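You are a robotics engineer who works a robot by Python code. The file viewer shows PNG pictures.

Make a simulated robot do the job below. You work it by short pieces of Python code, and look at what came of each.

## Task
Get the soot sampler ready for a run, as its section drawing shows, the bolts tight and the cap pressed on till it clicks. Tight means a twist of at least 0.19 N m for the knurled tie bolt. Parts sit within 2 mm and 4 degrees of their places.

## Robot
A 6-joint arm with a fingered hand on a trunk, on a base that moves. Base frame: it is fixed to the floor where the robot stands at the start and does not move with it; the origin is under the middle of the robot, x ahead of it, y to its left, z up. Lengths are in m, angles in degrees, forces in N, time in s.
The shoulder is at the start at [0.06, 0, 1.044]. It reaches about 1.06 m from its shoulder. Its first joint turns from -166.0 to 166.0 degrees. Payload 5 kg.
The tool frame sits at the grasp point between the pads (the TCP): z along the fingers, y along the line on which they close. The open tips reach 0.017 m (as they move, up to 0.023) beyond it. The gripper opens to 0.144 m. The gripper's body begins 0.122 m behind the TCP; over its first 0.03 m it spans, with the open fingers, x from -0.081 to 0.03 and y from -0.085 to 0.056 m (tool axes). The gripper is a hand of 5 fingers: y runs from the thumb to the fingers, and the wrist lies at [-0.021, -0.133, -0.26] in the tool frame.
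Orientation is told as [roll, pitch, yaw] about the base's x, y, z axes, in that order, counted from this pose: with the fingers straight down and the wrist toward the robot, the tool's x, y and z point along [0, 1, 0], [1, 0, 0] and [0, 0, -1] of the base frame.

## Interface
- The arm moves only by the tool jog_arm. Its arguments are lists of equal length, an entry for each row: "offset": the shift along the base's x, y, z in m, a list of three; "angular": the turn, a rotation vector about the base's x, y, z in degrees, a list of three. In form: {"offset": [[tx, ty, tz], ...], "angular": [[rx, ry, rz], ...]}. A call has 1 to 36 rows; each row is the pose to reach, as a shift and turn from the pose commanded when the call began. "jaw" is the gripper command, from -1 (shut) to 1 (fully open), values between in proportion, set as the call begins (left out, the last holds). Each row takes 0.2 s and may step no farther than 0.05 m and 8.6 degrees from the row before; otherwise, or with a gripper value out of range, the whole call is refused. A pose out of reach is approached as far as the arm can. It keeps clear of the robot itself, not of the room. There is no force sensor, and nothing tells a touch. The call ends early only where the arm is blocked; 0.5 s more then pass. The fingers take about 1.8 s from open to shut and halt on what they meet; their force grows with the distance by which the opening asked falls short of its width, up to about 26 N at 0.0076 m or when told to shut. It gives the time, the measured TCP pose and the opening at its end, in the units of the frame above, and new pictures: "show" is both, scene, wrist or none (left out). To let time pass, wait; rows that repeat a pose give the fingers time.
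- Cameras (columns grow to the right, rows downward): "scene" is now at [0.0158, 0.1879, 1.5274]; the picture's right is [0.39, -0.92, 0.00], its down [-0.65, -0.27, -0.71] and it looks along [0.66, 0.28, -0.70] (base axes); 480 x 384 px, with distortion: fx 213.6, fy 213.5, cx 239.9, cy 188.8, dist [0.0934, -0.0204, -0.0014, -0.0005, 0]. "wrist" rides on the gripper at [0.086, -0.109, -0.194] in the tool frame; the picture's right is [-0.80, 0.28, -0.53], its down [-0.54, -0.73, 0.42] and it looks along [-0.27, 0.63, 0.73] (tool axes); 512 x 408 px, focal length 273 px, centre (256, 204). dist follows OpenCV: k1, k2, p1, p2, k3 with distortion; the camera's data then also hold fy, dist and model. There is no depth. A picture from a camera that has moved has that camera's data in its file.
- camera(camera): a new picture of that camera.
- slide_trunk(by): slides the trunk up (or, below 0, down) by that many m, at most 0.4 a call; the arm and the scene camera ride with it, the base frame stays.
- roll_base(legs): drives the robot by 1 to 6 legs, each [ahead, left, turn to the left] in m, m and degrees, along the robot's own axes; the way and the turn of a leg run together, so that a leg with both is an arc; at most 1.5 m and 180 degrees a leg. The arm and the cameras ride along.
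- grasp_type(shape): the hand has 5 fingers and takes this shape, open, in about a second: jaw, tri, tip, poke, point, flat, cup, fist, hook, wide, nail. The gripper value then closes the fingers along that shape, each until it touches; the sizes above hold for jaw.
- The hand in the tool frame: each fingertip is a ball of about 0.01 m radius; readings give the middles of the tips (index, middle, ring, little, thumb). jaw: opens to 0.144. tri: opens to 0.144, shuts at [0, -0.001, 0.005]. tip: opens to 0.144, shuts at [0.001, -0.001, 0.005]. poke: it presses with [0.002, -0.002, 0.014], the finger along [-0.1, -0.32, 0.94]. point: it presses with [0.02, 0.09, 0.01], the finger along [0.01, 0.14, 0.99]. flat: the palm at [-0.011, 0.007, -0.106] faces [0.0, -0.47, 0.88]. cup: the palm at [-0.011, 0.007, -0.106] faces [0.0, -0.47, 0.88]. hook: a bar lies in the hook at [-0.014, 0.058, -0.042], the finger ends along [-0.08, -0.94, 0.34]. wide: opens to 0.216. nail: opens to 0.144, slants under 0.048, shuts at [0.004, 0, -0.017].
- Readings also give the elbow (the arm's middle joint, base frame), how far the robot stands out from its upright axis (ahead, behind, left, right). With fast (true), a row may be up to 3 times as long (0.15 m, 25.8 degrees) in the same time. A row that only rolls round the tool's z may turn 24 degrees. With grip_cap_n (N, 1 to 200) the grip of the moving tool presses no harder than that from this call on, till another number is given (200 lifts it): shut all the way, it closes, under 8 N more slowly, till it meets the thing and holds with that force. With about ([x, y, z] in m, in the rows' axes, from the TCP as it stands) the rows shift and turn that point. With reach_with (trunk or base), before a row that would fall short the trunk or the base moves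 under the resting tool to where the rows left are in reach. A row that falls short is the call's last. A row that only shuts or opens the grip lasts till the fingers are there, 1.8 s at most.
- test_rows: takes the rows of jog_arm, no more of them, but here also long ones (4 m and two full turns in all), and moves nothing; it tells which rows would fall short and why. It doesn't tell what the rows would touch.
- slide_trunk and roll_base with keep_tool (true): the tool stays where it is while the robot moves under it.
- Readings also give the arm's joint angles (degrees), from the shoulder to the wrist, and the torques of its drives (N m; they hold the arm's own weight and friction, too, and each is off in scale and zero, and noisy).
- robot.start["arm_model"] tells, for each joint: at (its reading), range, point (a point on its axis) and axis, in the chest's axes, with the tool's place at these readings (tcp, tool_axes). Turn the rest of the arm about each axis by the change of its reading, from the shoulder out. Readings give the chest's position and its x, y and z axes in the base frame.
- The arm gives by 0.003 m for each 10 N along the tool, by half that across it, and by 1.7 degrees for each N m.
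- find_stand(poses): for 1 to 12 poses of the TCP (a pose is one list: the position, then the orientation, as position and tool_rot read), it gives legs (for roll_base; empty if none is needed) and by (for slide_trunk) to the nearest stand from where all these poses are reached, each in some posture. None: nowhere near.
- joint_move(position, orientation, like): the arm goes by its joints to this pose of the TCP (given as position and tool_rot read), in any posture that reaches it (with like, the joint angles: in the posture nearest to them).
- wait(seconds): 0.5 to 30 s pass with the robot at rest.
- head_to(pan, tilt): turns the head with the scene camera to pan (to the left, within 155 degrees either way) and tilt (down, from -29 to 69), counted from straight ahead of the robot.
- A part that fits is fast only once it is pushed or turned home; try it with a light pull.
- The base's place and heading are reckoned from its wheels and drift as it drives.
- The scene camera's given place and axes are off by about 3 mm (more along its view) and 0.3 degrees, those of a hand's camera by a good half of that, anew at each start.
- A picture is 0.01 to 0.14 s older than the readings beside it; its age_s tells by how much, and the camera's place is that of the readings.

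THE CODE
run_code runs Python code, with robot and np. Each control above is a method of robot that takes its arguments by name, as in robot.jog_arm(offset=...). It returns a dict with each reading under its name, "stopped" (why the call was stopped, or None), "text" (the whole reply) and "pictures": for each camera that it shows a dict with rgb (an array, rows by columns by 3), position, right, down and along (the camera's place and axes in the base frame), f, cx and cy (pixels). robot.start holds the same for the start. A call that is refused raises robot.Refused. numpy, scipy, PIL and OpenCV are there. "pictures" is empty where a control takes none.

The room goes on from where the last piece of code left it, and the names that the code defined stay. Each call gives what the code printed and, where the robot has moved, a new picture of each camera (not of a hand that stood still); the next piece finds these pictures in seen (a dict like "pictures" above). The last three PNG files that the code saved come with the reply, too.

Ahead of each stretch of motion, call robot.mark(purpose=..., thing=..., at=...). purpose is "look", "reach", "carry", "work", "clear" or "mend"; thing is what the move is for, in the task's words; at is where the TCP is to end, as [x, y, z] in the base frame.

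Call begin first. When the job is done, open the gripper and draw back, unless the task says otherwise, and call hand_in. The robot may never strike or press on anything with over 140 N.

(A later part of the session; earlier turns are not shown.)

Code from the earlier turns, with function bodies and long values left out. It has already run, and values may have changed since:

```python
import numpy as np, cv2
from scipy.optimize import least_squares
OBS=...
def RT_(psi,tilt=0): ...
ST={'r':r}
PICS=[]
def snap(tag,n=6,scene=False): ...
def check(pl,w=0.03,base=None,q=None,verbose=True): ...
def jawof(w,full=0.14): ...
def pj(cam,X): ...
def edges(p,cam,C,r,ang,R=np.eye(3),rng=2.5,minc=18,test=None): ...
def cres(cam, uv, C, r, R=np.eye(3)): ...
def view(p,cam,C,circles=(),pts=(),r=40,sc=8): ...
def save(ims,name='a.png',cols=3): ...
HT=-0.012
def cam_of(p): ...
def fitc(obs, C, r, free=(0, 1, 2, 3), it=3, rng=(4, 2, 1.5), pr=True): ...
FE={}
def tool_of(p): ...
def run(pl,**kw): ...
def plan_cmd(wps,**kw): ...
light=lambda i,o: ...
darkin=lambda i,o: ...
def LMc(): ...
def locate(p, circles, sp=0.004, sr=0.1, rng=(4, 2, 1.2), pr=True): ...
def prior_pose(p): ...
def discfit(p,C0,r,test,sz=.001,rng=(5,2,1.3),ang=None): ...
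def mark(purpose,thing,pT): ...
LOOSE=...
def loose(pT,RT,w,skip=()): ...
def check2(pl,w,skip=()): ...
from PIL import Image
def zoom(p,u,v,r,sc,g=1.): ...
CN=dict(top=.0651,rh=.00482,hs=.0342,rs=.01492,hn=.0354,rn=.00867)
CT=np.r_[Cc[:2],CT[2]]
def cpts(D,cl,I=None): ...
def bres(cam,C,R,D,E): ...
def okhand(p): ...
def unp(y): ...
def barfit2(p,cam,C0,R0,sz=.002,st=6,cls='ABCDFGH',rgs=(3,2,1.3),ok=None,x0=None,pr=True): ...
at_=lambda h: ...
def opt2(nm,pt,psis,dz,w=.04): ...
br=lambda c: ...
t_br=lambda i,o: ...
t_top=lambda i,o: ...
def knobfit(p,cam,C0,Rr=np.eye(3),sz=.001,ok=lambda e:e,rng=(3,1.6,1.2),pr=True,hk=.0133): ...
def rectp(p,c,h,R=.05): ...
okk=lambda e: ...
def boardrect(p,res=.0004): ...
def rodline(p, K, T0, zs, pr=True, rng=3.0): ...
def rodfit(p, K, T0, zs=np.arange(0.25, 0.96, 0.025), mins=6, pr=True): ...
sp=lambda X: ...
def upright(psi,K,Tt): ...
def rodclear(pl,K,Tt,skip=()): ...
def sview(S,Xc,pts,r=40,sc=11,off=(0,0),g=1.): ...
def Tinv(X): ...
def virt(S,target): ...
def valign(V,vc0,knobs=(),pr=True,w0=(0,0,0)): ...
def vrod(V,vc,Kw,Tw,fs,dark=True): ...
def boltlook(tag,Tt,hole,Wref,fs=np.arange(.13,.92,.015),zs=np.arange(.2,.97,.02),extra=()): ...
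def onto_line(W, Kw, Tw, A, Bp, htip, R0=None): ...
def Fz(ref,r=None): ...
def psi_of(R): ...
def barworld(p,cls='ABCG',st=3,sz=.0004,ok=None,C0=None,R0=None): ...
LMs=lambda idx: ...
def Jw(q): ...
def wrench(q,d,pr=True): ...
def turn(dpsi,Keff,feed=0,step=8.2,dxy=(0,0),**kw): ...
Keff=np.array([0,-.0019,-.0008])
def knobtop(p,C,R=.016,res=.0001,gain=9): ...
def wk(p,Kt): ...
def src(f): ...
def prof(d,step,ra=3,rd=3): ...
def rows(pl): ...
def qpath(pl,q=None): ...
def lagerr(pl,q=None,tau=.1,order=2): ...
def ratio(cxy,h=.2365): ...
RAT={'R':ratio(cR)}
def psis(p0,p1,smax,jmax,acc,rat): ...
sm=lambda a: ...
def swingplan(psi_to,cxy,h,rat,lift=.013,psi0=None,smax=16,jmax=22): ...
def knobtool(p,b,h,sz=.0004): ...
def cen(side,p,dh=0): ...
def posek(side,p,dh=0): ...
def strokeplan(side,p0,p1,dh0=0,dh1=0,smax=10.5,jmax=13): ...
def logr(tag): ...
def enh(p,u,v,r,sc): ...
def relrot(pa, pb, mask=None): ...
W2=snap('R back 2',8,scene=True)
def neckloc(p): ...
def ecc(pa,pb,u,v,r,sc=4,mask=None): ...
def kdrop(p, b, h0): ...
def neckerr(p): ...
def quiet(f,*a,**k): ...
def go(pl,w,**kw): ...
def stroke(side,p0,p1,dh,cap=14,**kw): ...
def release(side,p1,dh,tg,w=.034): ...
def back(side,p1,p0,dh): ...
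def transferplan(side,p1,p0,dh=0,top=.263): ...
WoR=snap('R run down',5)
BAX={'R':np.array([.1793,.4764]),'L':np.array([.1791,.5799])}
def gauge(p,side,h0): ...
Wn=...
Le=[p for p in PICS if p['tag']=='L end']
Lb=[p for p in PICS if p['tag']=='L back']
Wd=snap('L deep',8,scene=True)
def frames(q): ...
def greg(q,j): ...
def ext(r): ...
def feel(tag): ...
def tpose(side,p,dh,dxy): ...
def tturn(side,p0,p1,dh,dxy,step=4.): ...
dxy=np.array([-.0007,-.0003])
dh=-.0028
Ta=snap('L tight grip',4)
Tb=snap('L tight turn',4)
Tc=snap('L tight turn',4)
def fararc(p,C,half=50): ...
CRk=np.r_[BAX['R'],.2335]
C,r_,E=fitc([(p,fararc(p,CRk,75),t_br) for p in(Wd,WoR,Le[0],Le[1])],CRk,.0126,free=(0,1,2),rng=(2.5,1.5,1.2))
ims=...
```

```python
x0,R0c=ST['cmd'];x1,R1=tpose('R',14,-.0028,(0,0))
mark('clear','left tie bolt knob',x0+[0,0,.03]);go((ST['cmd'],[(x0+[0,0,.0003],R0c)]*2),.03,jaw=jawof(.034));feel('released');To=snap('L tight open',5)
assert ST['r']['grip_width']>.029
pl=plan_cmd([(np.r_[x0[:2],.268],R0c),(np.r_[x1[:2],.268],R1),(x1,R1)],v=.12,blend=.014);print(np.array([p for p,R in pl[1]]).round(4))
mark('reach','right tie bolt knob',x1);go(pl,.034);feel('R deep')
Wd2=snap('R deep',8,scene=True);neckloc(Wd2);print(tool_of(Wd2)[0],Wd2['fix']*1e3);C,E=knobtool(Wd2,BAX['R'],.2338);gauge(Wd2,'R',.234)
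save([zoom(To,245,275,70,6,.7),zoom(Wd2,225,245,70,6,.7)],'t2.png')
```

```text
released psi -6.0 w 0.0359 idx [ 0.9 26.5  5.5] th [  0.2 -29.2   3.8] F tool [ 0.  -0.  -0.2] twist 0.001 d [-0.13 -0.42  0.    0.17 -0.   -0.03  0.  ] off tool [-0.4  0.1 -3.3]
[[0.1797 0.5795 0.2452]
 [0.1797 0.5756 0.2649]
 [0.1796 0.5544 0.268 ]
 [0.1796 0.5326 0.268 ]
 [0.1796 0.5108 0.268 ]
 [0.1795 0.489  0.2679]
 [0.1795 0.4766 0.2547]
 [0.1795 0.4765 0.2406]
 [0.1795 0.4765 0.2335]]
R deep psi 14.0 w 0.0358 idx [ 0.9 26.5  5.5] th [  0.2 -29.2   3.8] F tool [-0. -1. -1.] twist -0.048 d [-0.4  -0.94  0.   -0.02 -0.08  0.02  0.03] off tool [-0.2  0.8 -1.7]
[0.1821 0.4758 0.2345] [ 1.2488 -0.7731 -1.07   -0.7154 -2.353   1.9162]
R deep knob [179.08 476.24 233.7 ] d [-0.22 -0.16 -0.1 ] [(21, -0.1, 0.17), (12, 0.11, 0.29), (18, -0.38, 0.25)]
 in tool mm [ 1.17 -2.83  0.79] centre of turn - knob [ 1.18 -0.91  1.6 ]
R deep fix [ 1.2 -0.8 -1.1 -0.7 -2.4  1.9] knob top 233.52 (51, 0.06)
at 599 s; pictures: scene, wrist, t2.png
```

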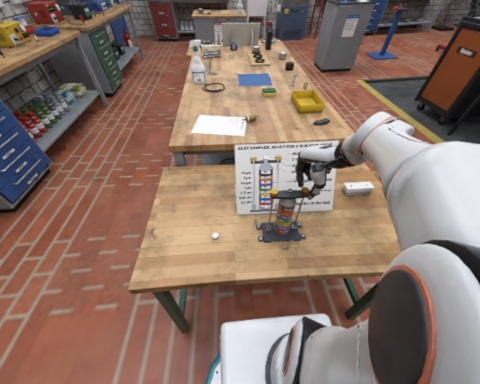

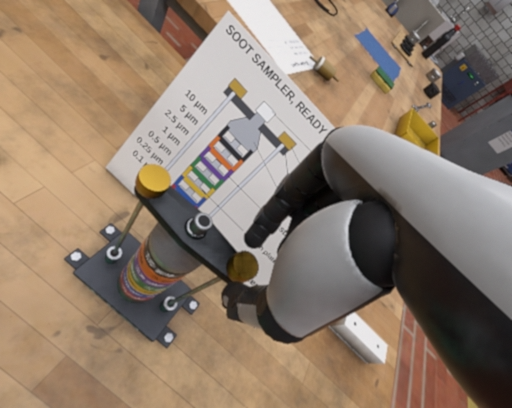

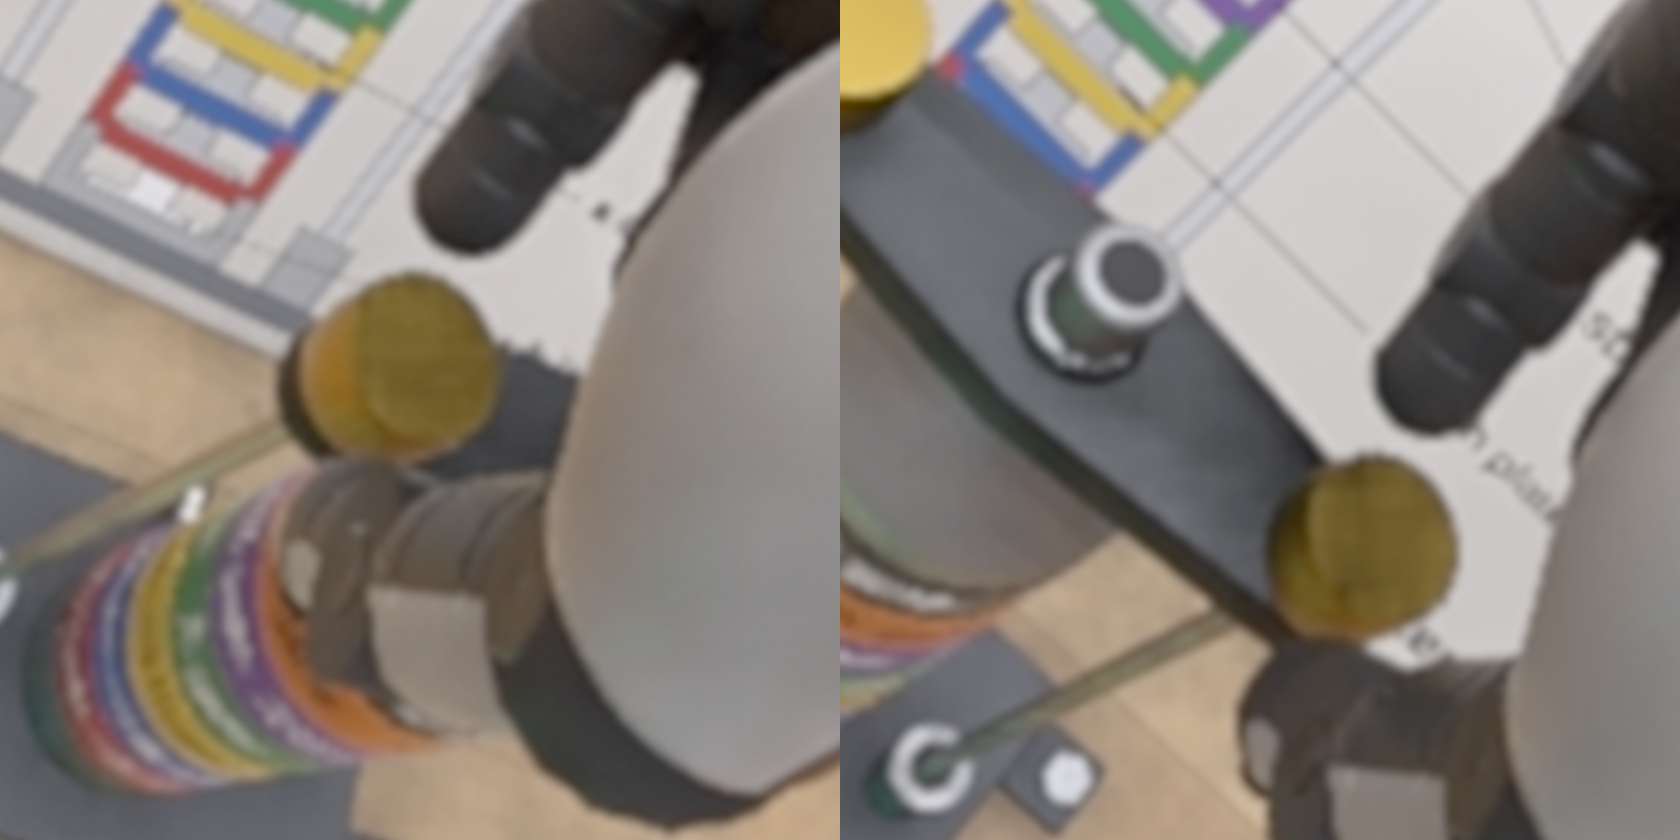

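```python
dxy=np.array([-.0007,-.0001]);dh=-.0028
mark('work','right tie bolt',tpose('R',-14,dh,dxy)[0])
go((ST['cmd'],[tpose('R',14,dh,dxy)]*2),.03,jaw=-1,grip_cap_n=200);feel('gripped');Ta=snap('R tight grip',4)
assert .013<ST['r']['grip_width']<.027
tturn('R',14,-12,dh,dxy);feel('turned');Tb=snap('R tight turn',4)
save([zoom(p,245,262,42,7,.7) for p in(Wd2,Ta,Tb)],'t3.png')
```

```text
gripped psi 14.0 w 0.0201 idx [ 4.3 18.7  6.2] th [  1.1 -21.3   4.5] F tool [ 5.8 -2.3 -2.7] twist 0.126 d [-1.94 -1.18  0.    0.83  0.65  1.69  0.21] off tool [-1.3  1.9 -2. ]
turned psi -12.0 w 0.0183 idx [ 0.6 17.4  5.2] th [ -3.  -22.1   4.5] F tool [-3.6  0.2 -1.3] twist -0.187 d [ 2.09 -0.78  0.   -0.7  -0.6  -0.55 -0.03] off tool [ 2.3  0.2 -2.3]
at 603 s; pictures: scene, wrist, t3.png
```

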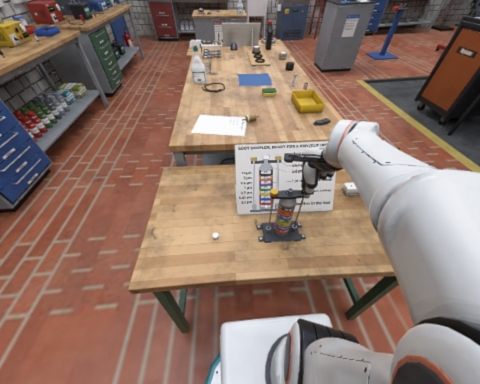

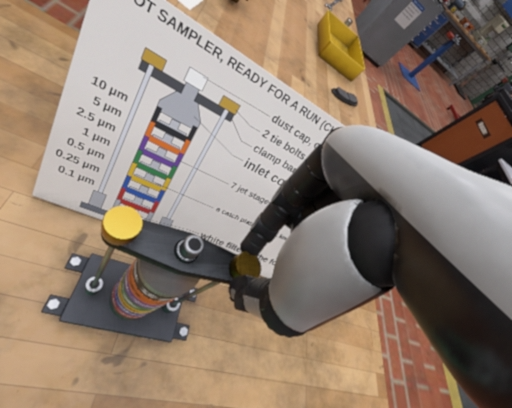

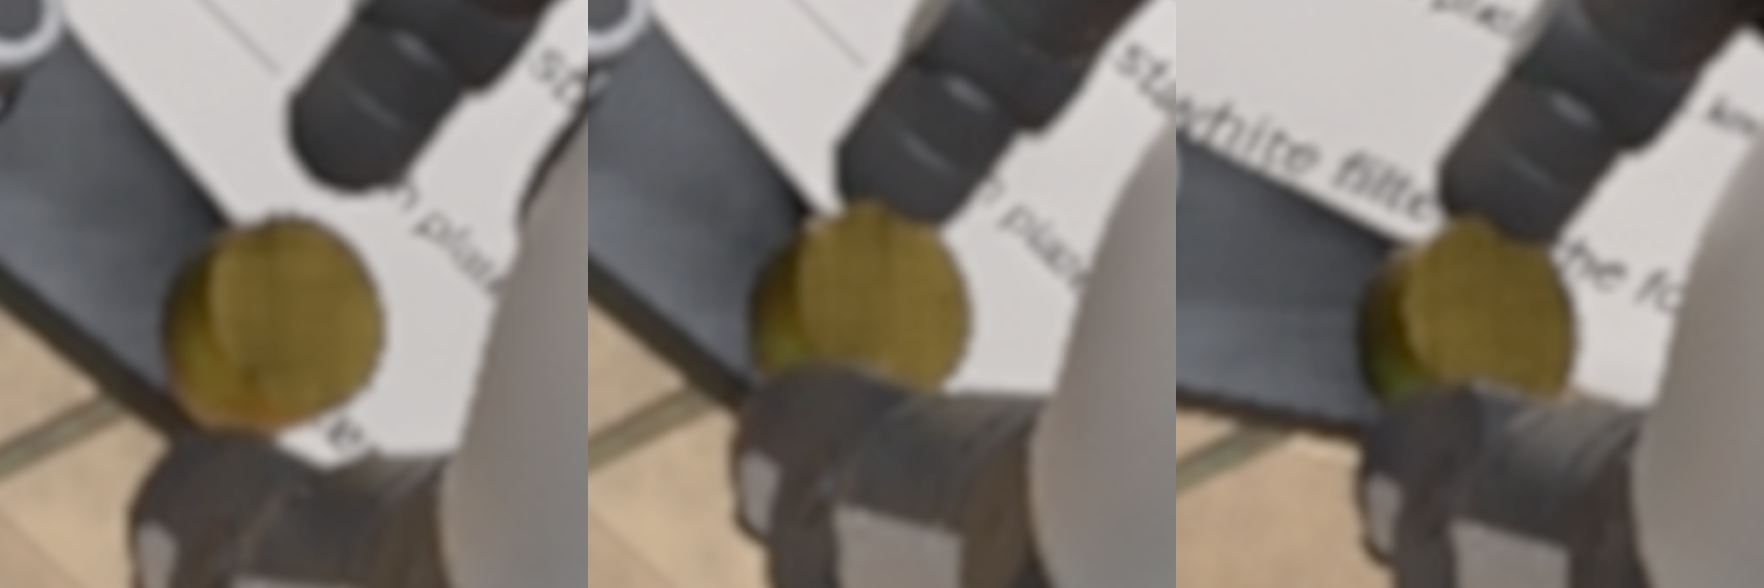

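```python
tturn('R',-12,-26,dh,dxy,3);feel('turned more');Tc=snap('R tight turn',4)
save([zoom(p,245,262,42,7,.7) for p in(Ta,Tb,Tc)],'t4.png')
```

```text
turned more psi -26.0 w 0.0184 idx [ 0.6 17.4  5.2] th [ -0.9 -21.    4.2] F tool [-2.3 -2.1 -2.2] twist -0.284 d [ 0.94 -0.48  0.   -0.62 -0.28  0.43  0.09] off tool [ 0.9  0.3 -1.9]
at 604 s; pictures: scene, wrist, t4.png
```

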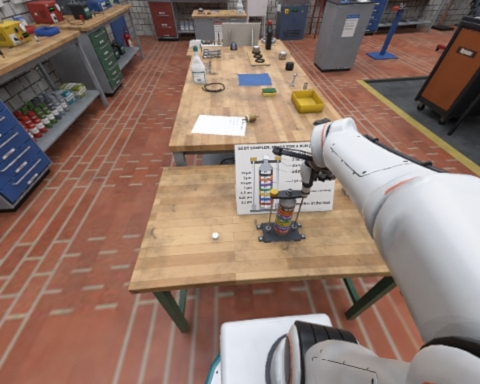

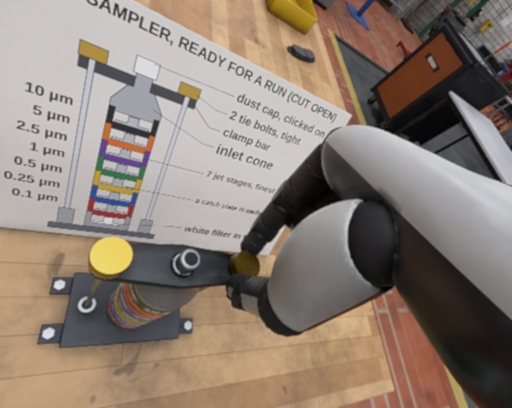

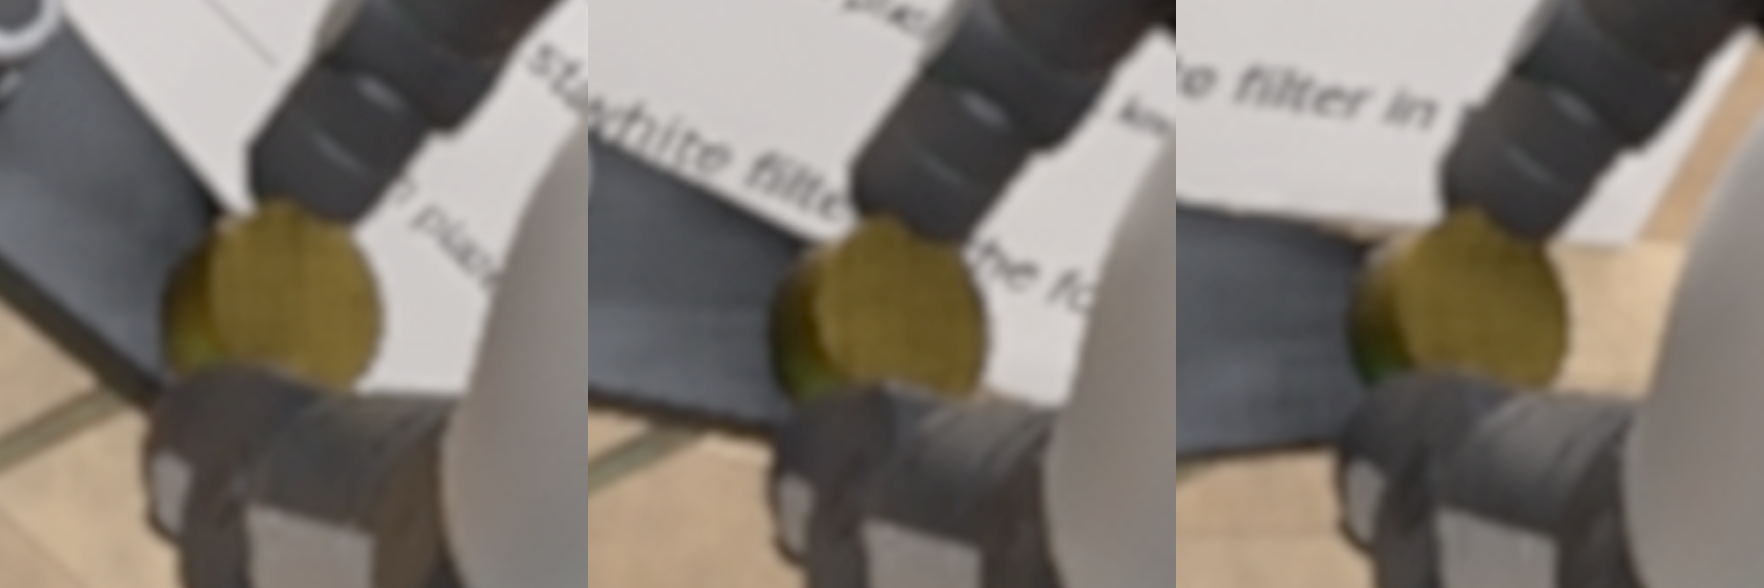

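```python
P=psis(-26,-37,3,10,2,RAT['R']);go((ST['cmd'],[tpose('R',p,dh+.0007*(i+1)/len(P),dxy) for i,p in enumerate(P)]),.025);feel('turned more');Td_=snap('R tight turn',4)
save([zoom(p,245,262,42,7,.7) for p in(Tb,Tc,Td_)],'t5.png')
```

```text
turned more psi -37.0 w 0.0184 idx [ 2.2 18.3  5.6] th [  0.1 -20.9   4. ] F tool [-2.1 -1.2 -4. ] twist -0.320 d [ 0.86 -1.84  0.   -1.27 -0.29  0.27  0.17] off tool [ 1.3  0.8 -1.6]
at 606 s; pictures: scene, wrist, t5.png
```

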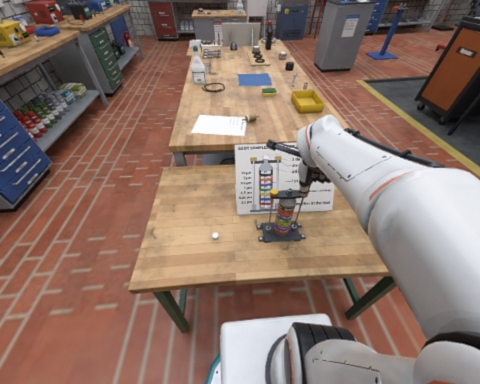

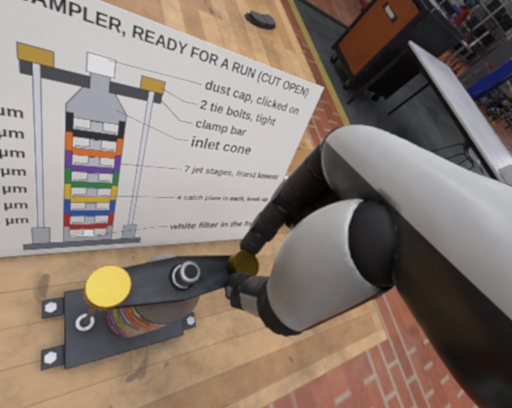

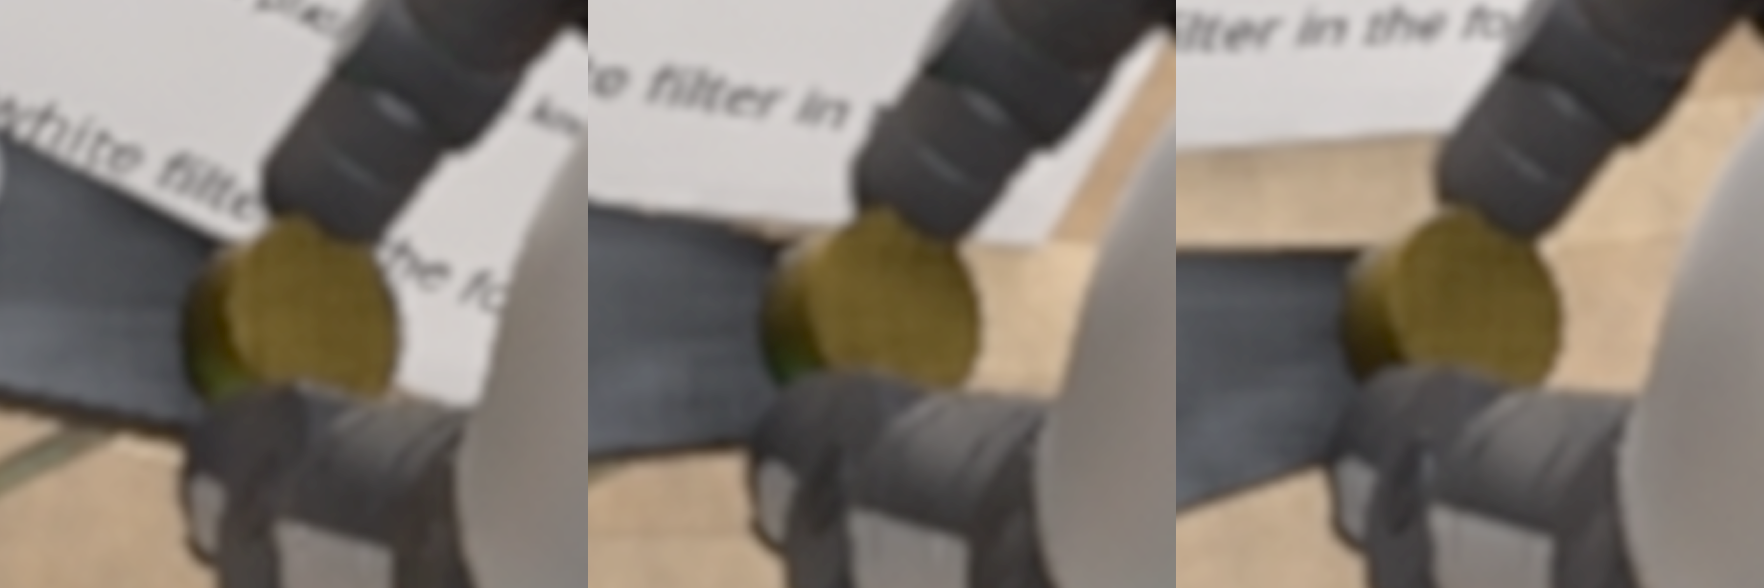

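```python
x0,R0c=ST['cmd'];tg=np.array(ST['r']['joint torques'])
mark('clear','right tie bolt knob',x0+[0,0,.03]);go((ST['cmd'],[(x0+[0,0,.0001],R0c)]*2),.03,jaw=jawof(.034));feel('released');To2=snap('R tight open',6)
wrench(ST['r']['joint angles'],tg-np.array(ST['r']['joint torques']))
def defl(po,pg):
    # hand pose change between two pictures from the fixed landmarks and the table texture
    g=lambda p:cv2.cvtColor(p['rgb'],cv2.COLOR_RGB2GRAY);a,b=g(po),g(pg);m=np.full(a.shape,255,np.uint8)
    cv2.fillPoly(m,[np.array([[512,175],[345,112],[305,130],[210,240],[205,330],[300,360],[440,408],[512,408]])],0)
    f=cv2.goodFeaturesToTrack(a,500,.004,6,mask=m);f2,st,_=cv2.calcOpticalFlowPyrLK(a,b,f,None,winSize=(13,13));f,f2=f[st[:,0]>0,0],f2[st[:,0]>0,0]
    c=cam_of(po);d=np.c_[(f-[256,204])/272.6,np.ones(len(f))]@c[1].T
    tt=np.where(d[:,2]<-.05,(HT-c[0][2])/np.minimum(d[:,2],-.05),3.);P=c[0]+d*tt[:,None];off=(P[:,0]<-.02)|(P[:,0]>.75)|(np.abs(P[:,1]-.45)>.6);tt[off]*=3;P=c[0]+d*tt[:,None]
    res=lambda x:(pj((c[0]+x[:3]*1e-3,cv2.Rodrigues(x[3:]*1e-3)[0]@c[1]),P)-f2).ravel()
    R_=least_squares(res,np.zeros(6),loss='cauchy',f_scale=.15);x=R_.x;Rr=cv2.Rodrigues(x[3:]*1e-3)[0];xt,Rt=tool_of(po);dt=c[0]+x[:3]*1e-3+Rr@(xt-c[0])-xt
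    print('hand moved (tool) mm',(Rt.T@dt*1e3).round(2),'turned deg',np.degrees(x[3:]*1e-3).round(3),'mad %.2f'%np.median(np.abs(R_.fun)))
TL=[p for p in PICS if p['tag']=='L tight turn'][-1]
defl(To,TL);defl(To2,Td_);print(TL['read']['tool_rot'],To['read']['tool_rot'],Td_['read']['tool_rot'],To2['read']['tool_rot'])
defl(Le[0],Le[-1])
Image.fromarray(cv2.resize(To2['rgb'][20:380,0:400],None,fx=3.5,fy=3.5,interpolation=cv2.INTER_LANCZOS4)).save('t6.png')
```

```text
released psi -37.0 w 0.0343 idx [-0.4 28.2  6.1] th [ -0.5 -29.    3.8] F tool [ 0.1 -0.   0. ] twist -0.025 d [ 0.1  -0.05  0.    0.05  0.03  0.01  0.02] off tool [ 2.   0.  -2.2]
hand pushes N [-2.1 -0.9  3.9] twists N m [-0.002  0.    -0.282] J7 row [ 0.046  0.033  0.013  0.48  -0.362 -0.799] res [-0.13 -0.    0.16  0.02 -0.01  0.    0.  ]
hand moved (tool) mm [1.72 0.15 0.59] turned deg [ 0.079 -0.063  0.58 ] mad 0.15
hand moved (tool) mm [1.05 0.25 0.53] turned deg [-0.002  0.162  0.461] mad 0.18
[0.2, 0.0, 6.3] [0.0, 0.0, 5.8] [0.3, 0.0, -24.9] [0.1, 0.0, -25.3]
hand moved (tool) mm [8.01 0.06 0.9 ] turned deg [-0.279  0.426  0.575] mad 0.23
at 607 s; pictures: scene, wrist, t6.png
```

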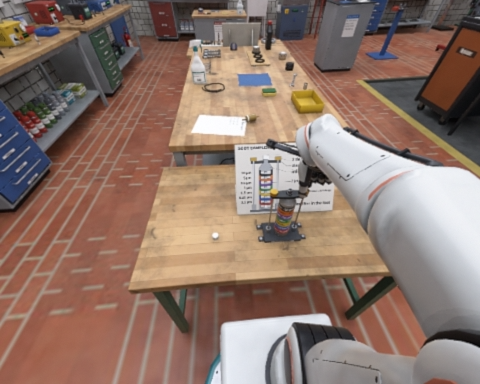

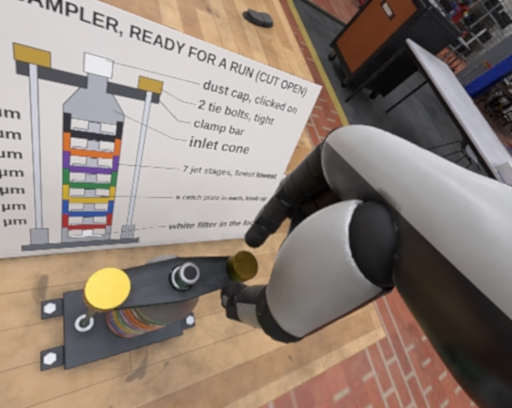

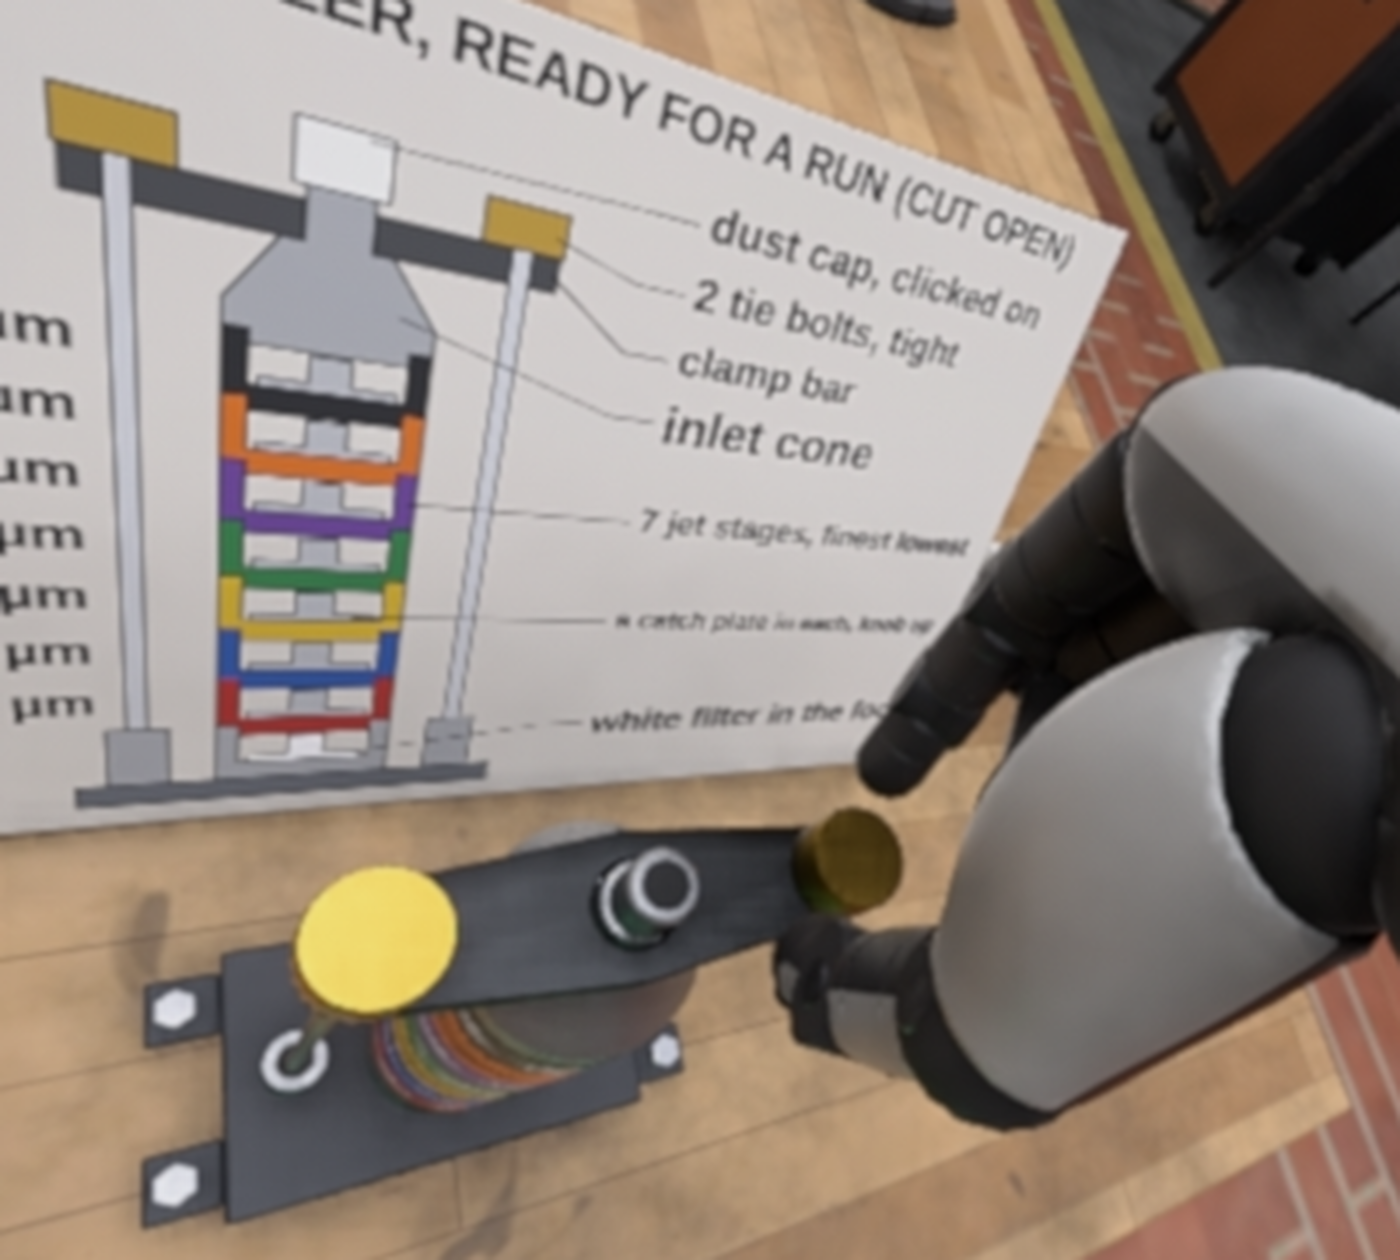

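```python
print(FE['cap'],list(OBS.keys()),list(LOOSE.keys()) if isinstance(LOOSE,dict) else LOOSE);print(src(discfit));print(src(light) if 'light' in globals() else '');print(CN)
Cc=np.r_[FE['cap'][:2],HT+.0178];PP=[Wn,Lb[0],W2,Wd,Tb if False else [p for p in PICS if p['tag']=='L tight turn'][0]]
for p in PP: print(p['tag'],pj(cam_of(p),Cc)[0].round(1),'fix' in p)
Cf,rf,E=fitc([(p,'far',light) for p in PP],Cc,.0125,free=(0,1,2))
save([view(p,cam_of(p),Cf,circles=[(Cf,.0125),(np.r_[Cf[:2],HT],.0125)],pts=[e[1]],r=18,sc=14) for p,e in zip(PP,E)]+[zoom(PP[-1],*pj(cam_of(PP[-1]),Cf)[0],18,14,2.)],'u1.png')
```

```text
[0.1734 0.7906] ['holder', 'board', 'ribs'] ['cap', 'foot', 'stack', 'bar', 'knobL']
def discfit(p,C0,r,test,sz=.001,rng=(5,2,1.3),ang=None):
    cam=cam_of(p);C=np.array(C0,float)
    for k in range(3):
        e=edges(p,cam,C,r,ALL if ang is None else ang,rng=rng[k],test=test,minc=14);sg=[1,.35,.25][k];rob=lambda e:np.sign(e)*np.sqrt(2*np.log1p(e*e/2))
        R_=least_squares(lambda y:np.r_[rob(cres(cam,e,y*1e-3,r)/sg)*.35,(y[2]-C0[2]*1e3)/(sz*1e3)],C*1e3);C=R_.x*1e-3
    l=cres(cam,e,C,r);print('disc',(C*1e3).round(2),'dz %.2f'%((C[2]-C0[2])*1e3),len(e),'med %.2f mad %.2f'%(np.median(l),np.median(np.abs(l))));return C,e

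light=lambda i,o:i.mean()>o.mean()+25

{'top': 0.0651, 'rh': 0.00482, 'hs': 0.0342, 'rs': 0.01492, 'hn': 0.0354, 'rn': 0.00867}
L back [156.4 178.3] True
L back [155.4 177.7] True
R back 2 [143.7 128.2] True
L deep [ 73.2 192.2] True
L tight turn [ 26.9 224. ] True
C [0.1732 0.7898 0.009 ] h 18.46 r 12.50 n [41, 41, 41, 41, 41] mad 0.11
at 607 s; pictures: u1.png
```

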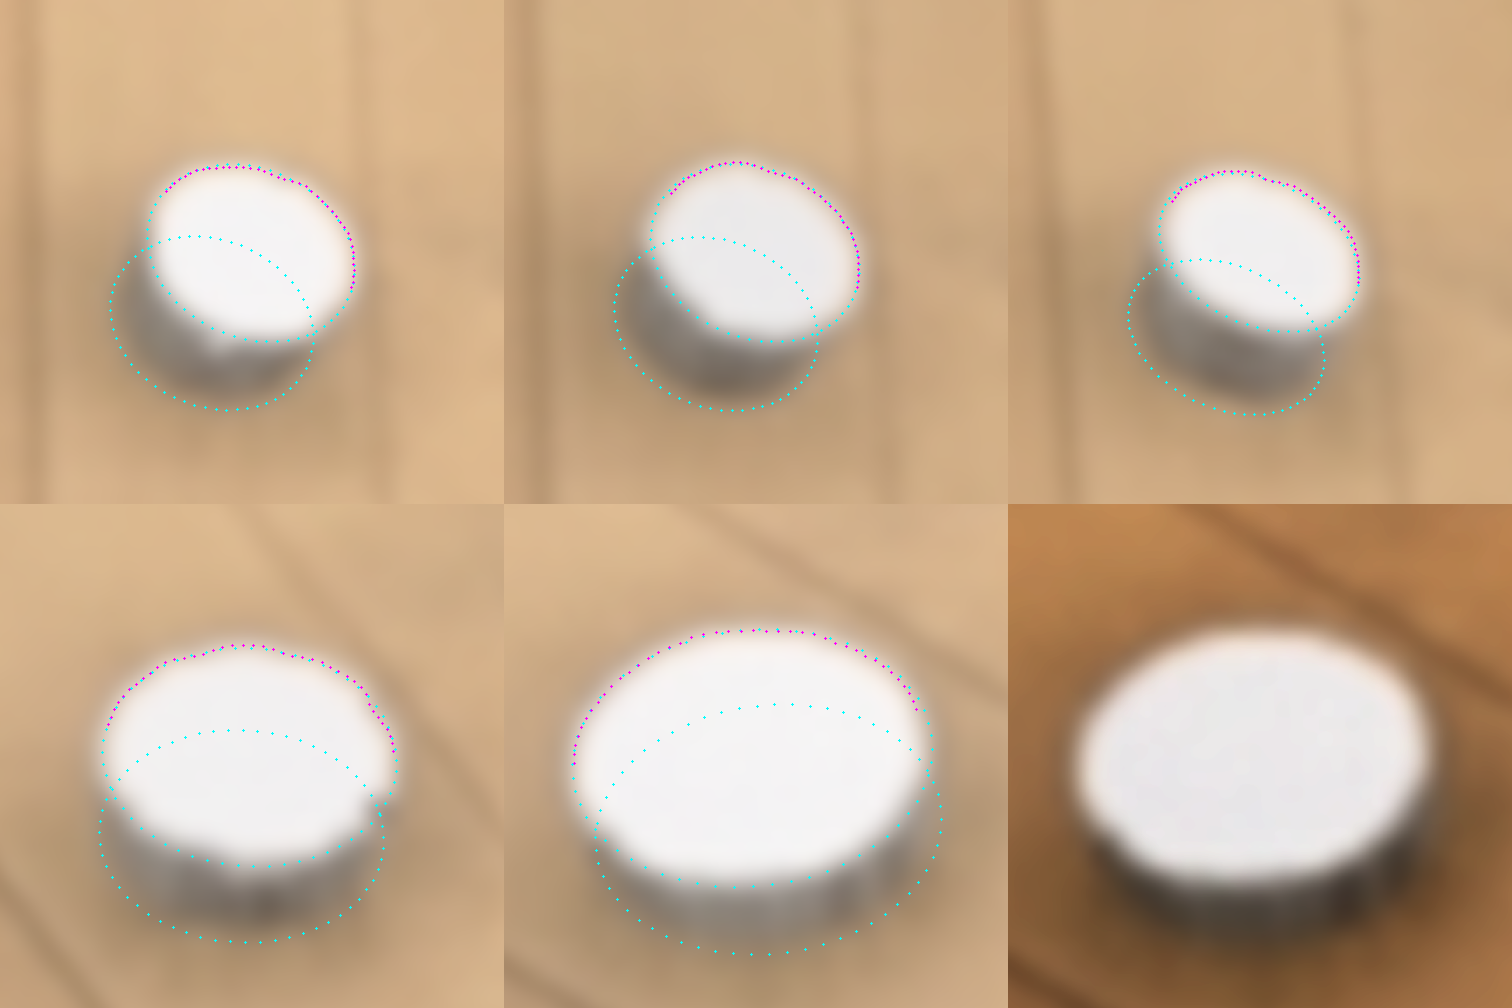

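```python
LOOSE['knobR']=LOOSE.get('knobR',LOOSE['knobL']) if False else LOOSE['knobL']
del LOOSE['knobR']
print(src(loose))
CAP=np.array([.1733,.7902,HT+.018]);psiC=-40;Rc=RT_(psiC);x0,R0c=ST['cmd']
xh=np.r_[CAP[:2]-[.0015,.0003],.032]-Rc@Keff
pl=plan_cmd([(np.r_[x0[:2],.278],R0c),(np.r_[xh[0],.70,.272],Rc),(np.r_[xh[:2],.14],Rc),(xh,Rc)],v=.2,blend=.05)
print(np.array([p for p,R in pl[1]]).round(3));e,wo,q=check(pl,.045);check2((pl[0],pl[1][2:]),.045,skip=('cap',))
o,a=rows(pl);print(robot.test_rows(offset=o,angular=a)['text'][:200])
```

```text
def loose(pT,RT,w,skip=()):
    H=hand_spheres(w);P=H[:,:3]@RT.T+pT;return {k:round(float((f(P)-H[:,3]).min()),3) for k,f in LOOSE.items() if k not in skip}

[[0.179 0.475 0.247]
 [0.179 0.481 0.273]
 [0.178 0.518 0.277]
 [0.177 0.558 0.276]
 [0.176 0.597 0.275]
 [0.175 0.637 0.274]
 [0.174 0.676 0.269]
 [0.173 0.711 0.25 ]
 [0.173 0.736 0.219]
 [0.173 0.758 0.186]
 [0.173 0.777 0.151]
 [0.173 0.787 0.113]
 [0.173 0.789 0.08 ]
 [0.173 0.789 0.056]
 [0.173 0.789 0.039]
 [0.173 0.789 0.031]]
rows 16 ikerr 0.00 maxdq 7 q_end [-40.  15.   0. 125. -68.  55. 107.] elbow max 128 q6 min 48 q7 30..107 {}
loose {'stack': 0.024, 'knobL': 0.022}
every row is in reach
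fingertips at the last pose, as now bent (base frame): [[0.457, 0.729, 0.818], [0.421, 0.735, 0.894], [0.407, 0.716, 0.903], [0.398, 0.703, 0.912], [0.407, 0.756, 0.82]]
at 607 s; pictures: scene, wrist
```

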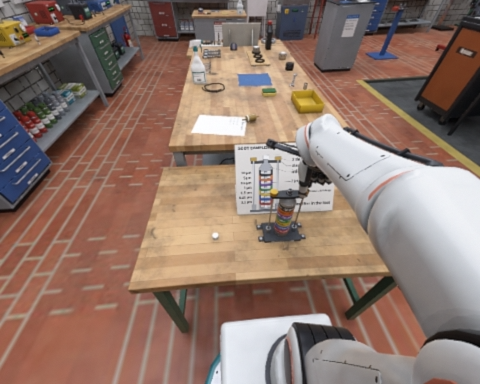

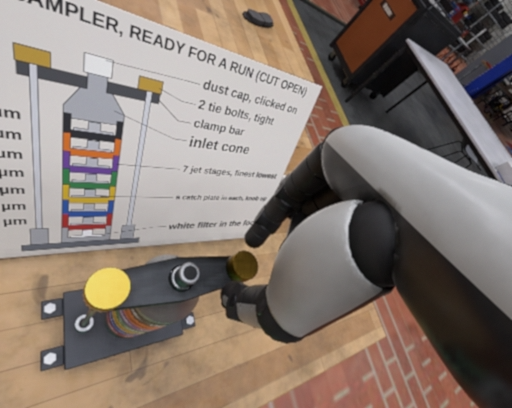

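```python
mark('reach','dust cap',np.r_[xh[:2],.009]);r=run(pl,jaw=jawof(.042))
Wc=snap('cap hover',6);prior_pose(Wc);locate(Wc,LMc(),sp=.002);x,R=tool_of(Wc);print('true',x,'true-cmd',((x-ST['cmd'][0])*1e3).round(1))
a0=np.arctan2(*(cam_of(Wc)[0]-CAP)[[1,0]]);C,e=discfit(Wc,CAP,.0125,light,sz=.0005);print('in tool',(R.T@(C-x)*1e3).round(2))
save([view(Wc,cam_of(Wc),C,circles=[(C,.0125),(np.r_[C[:2],HT],.0125)],pts=[e],r=45,sc=10)],'u2.png')
```

```text
stopped None t 611.8 at [0.1749 0.7893 0.0335] err mm [1.6 0.6 2.3] deg [-0.1   0.06 -0.19] w 0.0401 q [-40.2, 14.9, 0.0, 125.4, -68.3, 55.9, 106.5]
fix [-0.1   2.24 -3.17  1.13  0.01 -0.02] [(28, 0.16)]
true [0.1748 0.7917 0.0302] true-cmd [ 1.5  3.  -1. ]
disc [173.75 797.78   8.34] dz -0.21 69 med -0.38 mad 0.47
in tool [ 3.99 -4.71 21.85]
at 612 s; pictures: scene, wrist, u2.png
```

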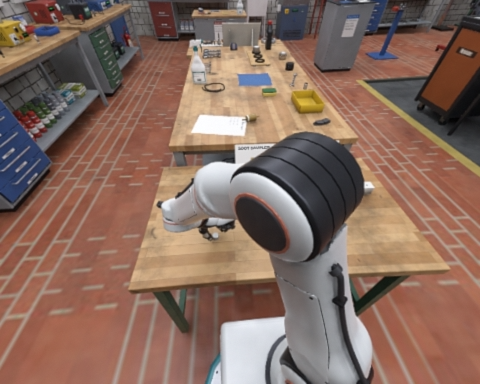

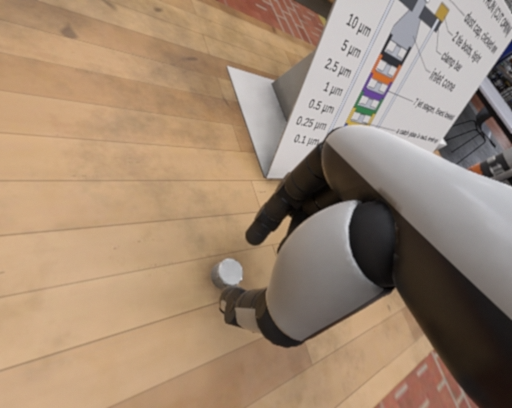

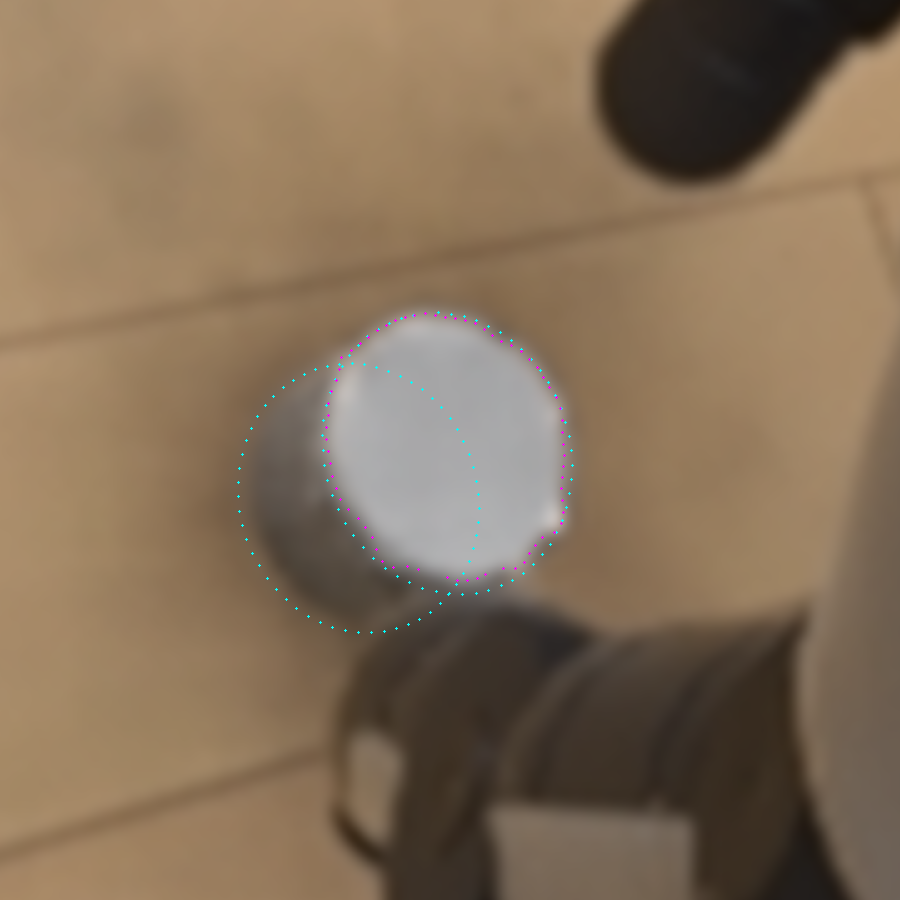

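```python
prior_pose(Wc);x,R=tool_of(Wc);print('prior',x)
for hz in(-.001,0,.001):
    C,e=discfit(Wc,CAP+[0,.003,hz],.0121,light,sz=.0001);print('in tool',(R.T@(C-x)*1e3).round(2))
for p in PICS:
    if p['stand']==3 and 'fix' in p and 'hover' in p['tag'] or p['tag'] in('bolt at',): 
        x1=tool_of(p)[0];q=dict(p);q.pop('fix',None);print(p['tag'],x1.round(3),round(psi_of(tool_of(p)[1])),'true-reading',((x1-tool_of(q)[0])*1e3).round(1))
```

```text
prior [0.174  0.7889 0.0322]
disc [173.87 793.25   7.55] dz -0.00 72 med -0.02 mad 0.18
in tool [ 3.27 -2.89 24.68]
disc [173.74 793.83   8.55] dz -0.00 72 med -0.07 mad 0.20
in tool [ 3.62 -3.36 23.68]
disc [173.61 794.41   9.55] dz -0.00 72 med -0.13 mad 0.21
in tool [ 3.97 -3.84 22.68]
plate hover [0.067 0.612 0.026] -125 true-reading [ 0.2 -0.5 -0.4]
green hover [0.09  0.261 0.048] -95 true-reading [-0.6  0.3 -0.8]
plate hover [0.186 0.705 0.026] -45 true-reading [-0.1 -0.1 -0.1]
purple hover [0.552 0.745 0.047] -47 true-reading [-0.4 -1.6  0.8]
plate hover [0.46  0.753 0.027] -68 true-reading [ 0.  -0.7 -1.5]
orange hover [0.325 0.841 0.048] -58 true-reading [ 1.1  0.1 -0.3]
plate hover [0.477 0.842 0.027] -48 true-reading [ 0.2 -0.8 -1.2]
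black hover [0.169 0.056 0.048] -90 true-reading [-0.1  0.1 -0.5]
plate hover [0.181 0.883 0.027] -60 true-reading [-0.1 -0.3 -0.8]
cone hover [0.073 0.711 0.078] -78 true-reading [-0.3 -1.2  0.4]
bar hover [0.054 0.388 0.033] -173 true-reading [-0.2 -0.2 -0.5]
bolt hover [0.378 0.161 0.245] -55 true-reading [ 0.2  0.2 -0.8]
bolt at [0.378 0.161 0.213] -55 true-reading [ 0.  -0.2  0.3]
bolt hover [0.377 0.091 0.244] -52 true-reading [ 0.8  0.8 -0.6]
bolt at [0.379 0.09  0.215] -52 true-reading [0. 0. 0.]
cap hover [0.174 0.789 0.032] -40 true-reading [-0.9 -0.3 -1.3]
at 612 s; pictures: none, as the robot has not moved
```

```python
xg=ST['cmd'][0]+Rc@np.array([.0024,-.0014,0]);xg[2]=.0085
pl=plan_cmd([(np.r_[xg[:2],.02],Rc),(xg,Rc)],v=.06,blend=.006);mark('reach','dust cap',xg);r=run(pl);feel('at cap')
Wc2=snap('cap at',6,scene=True);prior_pose(Wc2);x,R=tool_of(Wc2);print(x)
C,e=discfit(Wc2,CAP+[0,.0035,0],.0121,light,sz=.0001);print('in tool',(R.T@(C-x)*1e3).round(2))
save([view(Wc2,cam_of(Wc2),C,circles=[(C,.0121),(np.r_[C[:2],HT],.0121)],pts=[e],r=45,sc=9),zoom(ST['s'],214,230,27,15)],'u3.png')
```

```text
stopped None t 612.8 at [0.1742 0.7921 0.0106] err mm [0.5 0.7 2.1] deg [-0.15  0.12 -0.1 ] w 0.0401 q [-40.4, 18.1, 0.0, 125.2, -69.9, 54.0, 110.4]
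at cap psi -40.0 w 0.0401 idx [ 0.4 31.5  5.8] th [ -0.3 -33.4   4.2] F tool [0.6 0.6 0.4] twist -0.036 d [-0.16 -0.07  0.    0.15 -0.09 -0.04  0.07] off tool [ 0.9 -0.1 -2.1]
[0.1739 0.7917 0.0094]
disc [172.51 794.29   8.56] dz 0.01 72 med 0.19 mad 0.31
in tool [ 1.03 -2.74  0.88]
at 613 s; pictures: scene, wrist, u3.png
```

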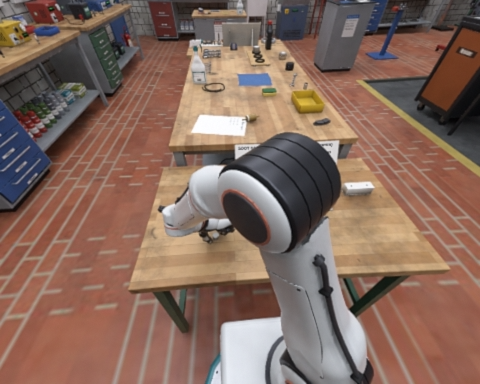

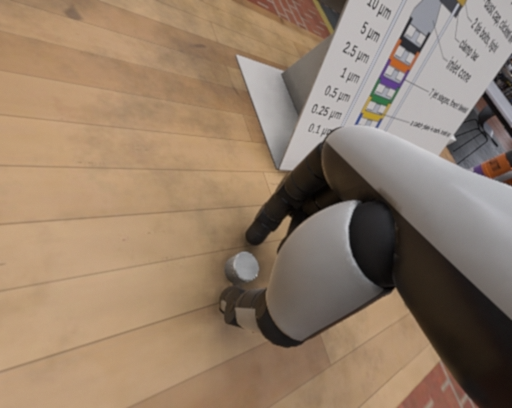

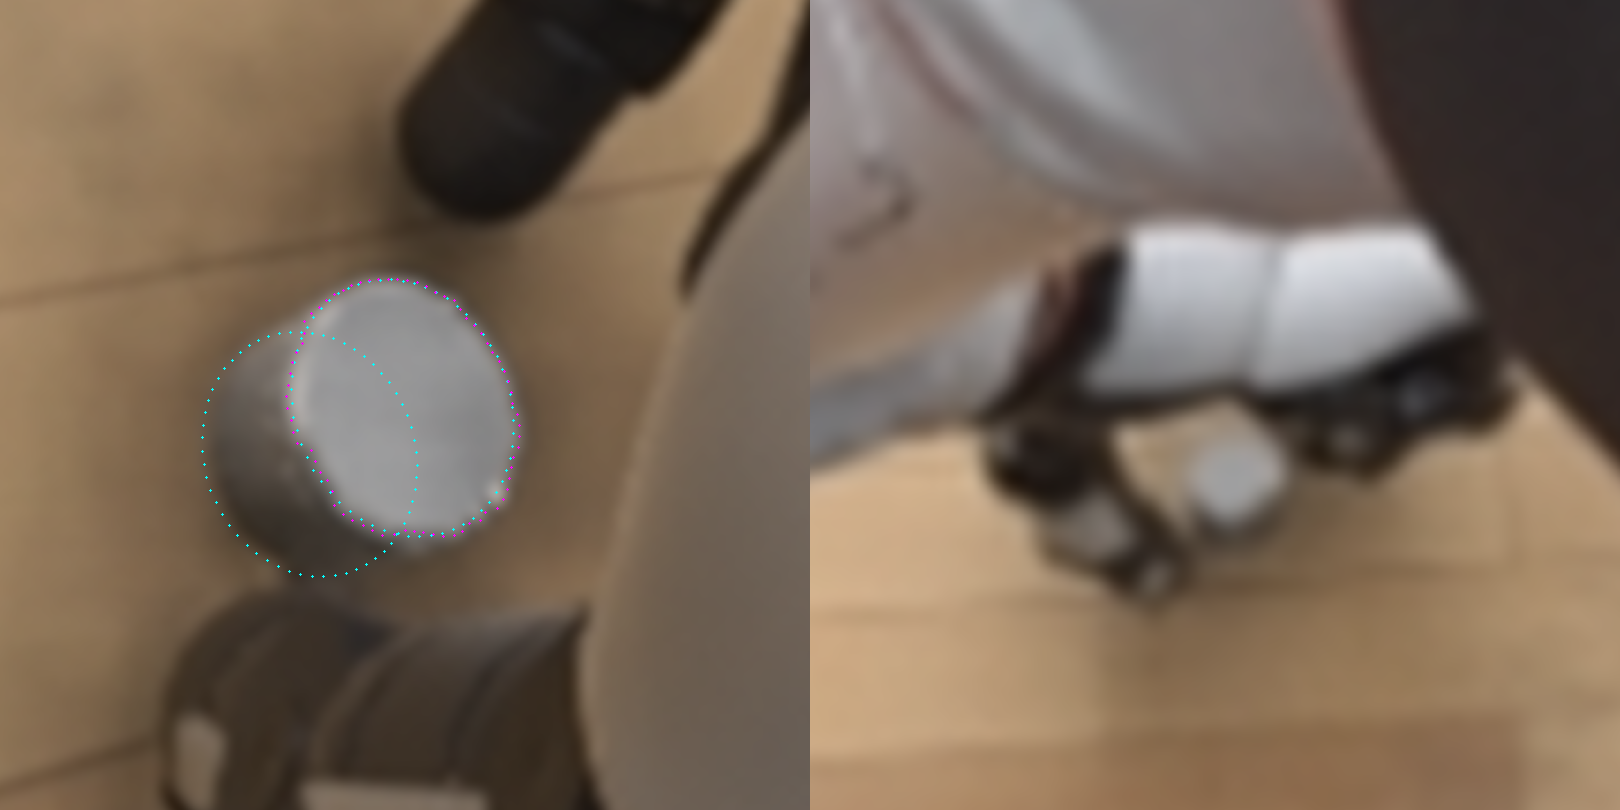

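```python
xg2=xg+Rc@np.array([0,-.0005,0])
go((ST['cmd'],[(xg2,Rc)]*2),.04,jaw=-1,grip_cap_n=12);feel('cap gripped')
Wc3=snap('cap gripped',6);prior_pose(Wc3);x,R=tool_of(Wc3);print(x)
C,e=discfit(Wc3,CAP+[0,.0035,0],.0121,light,sz=.0001);print('in tool',(R.T@(C-x)*1e3).round(2))
save([view(Wc3,cam_of(Wc3),C,circles=[(C,.0121),(np.r_[C[:2],HT],.0121)],pts=[e],r=35,sc=12),zoom(Wc3,*pj(cam_of(Wc3),C)[0],35,12,.7)],'u4.png')
```

```text
cap gripped psi -40.0 w 0.017 idx [ 1.4 16.1  5.8] th [  0.  -24.    4.1] F tool [0.1 0.2 0.3] twist -0.009 d [ 0.15  0.13  0.   -0.12 -0.   -0.01  0.01] off tool [ 0.7  0.4 -2.5]
[0.1737 0.7919 0.0096]
disc [171.42 795.29   8.56] dz 0.00 53 med 0.13 mad 0.30
in tool [ 1.17 -3.93  1.05]
at 614 s; pictures: scene, wrist, u4.png
```

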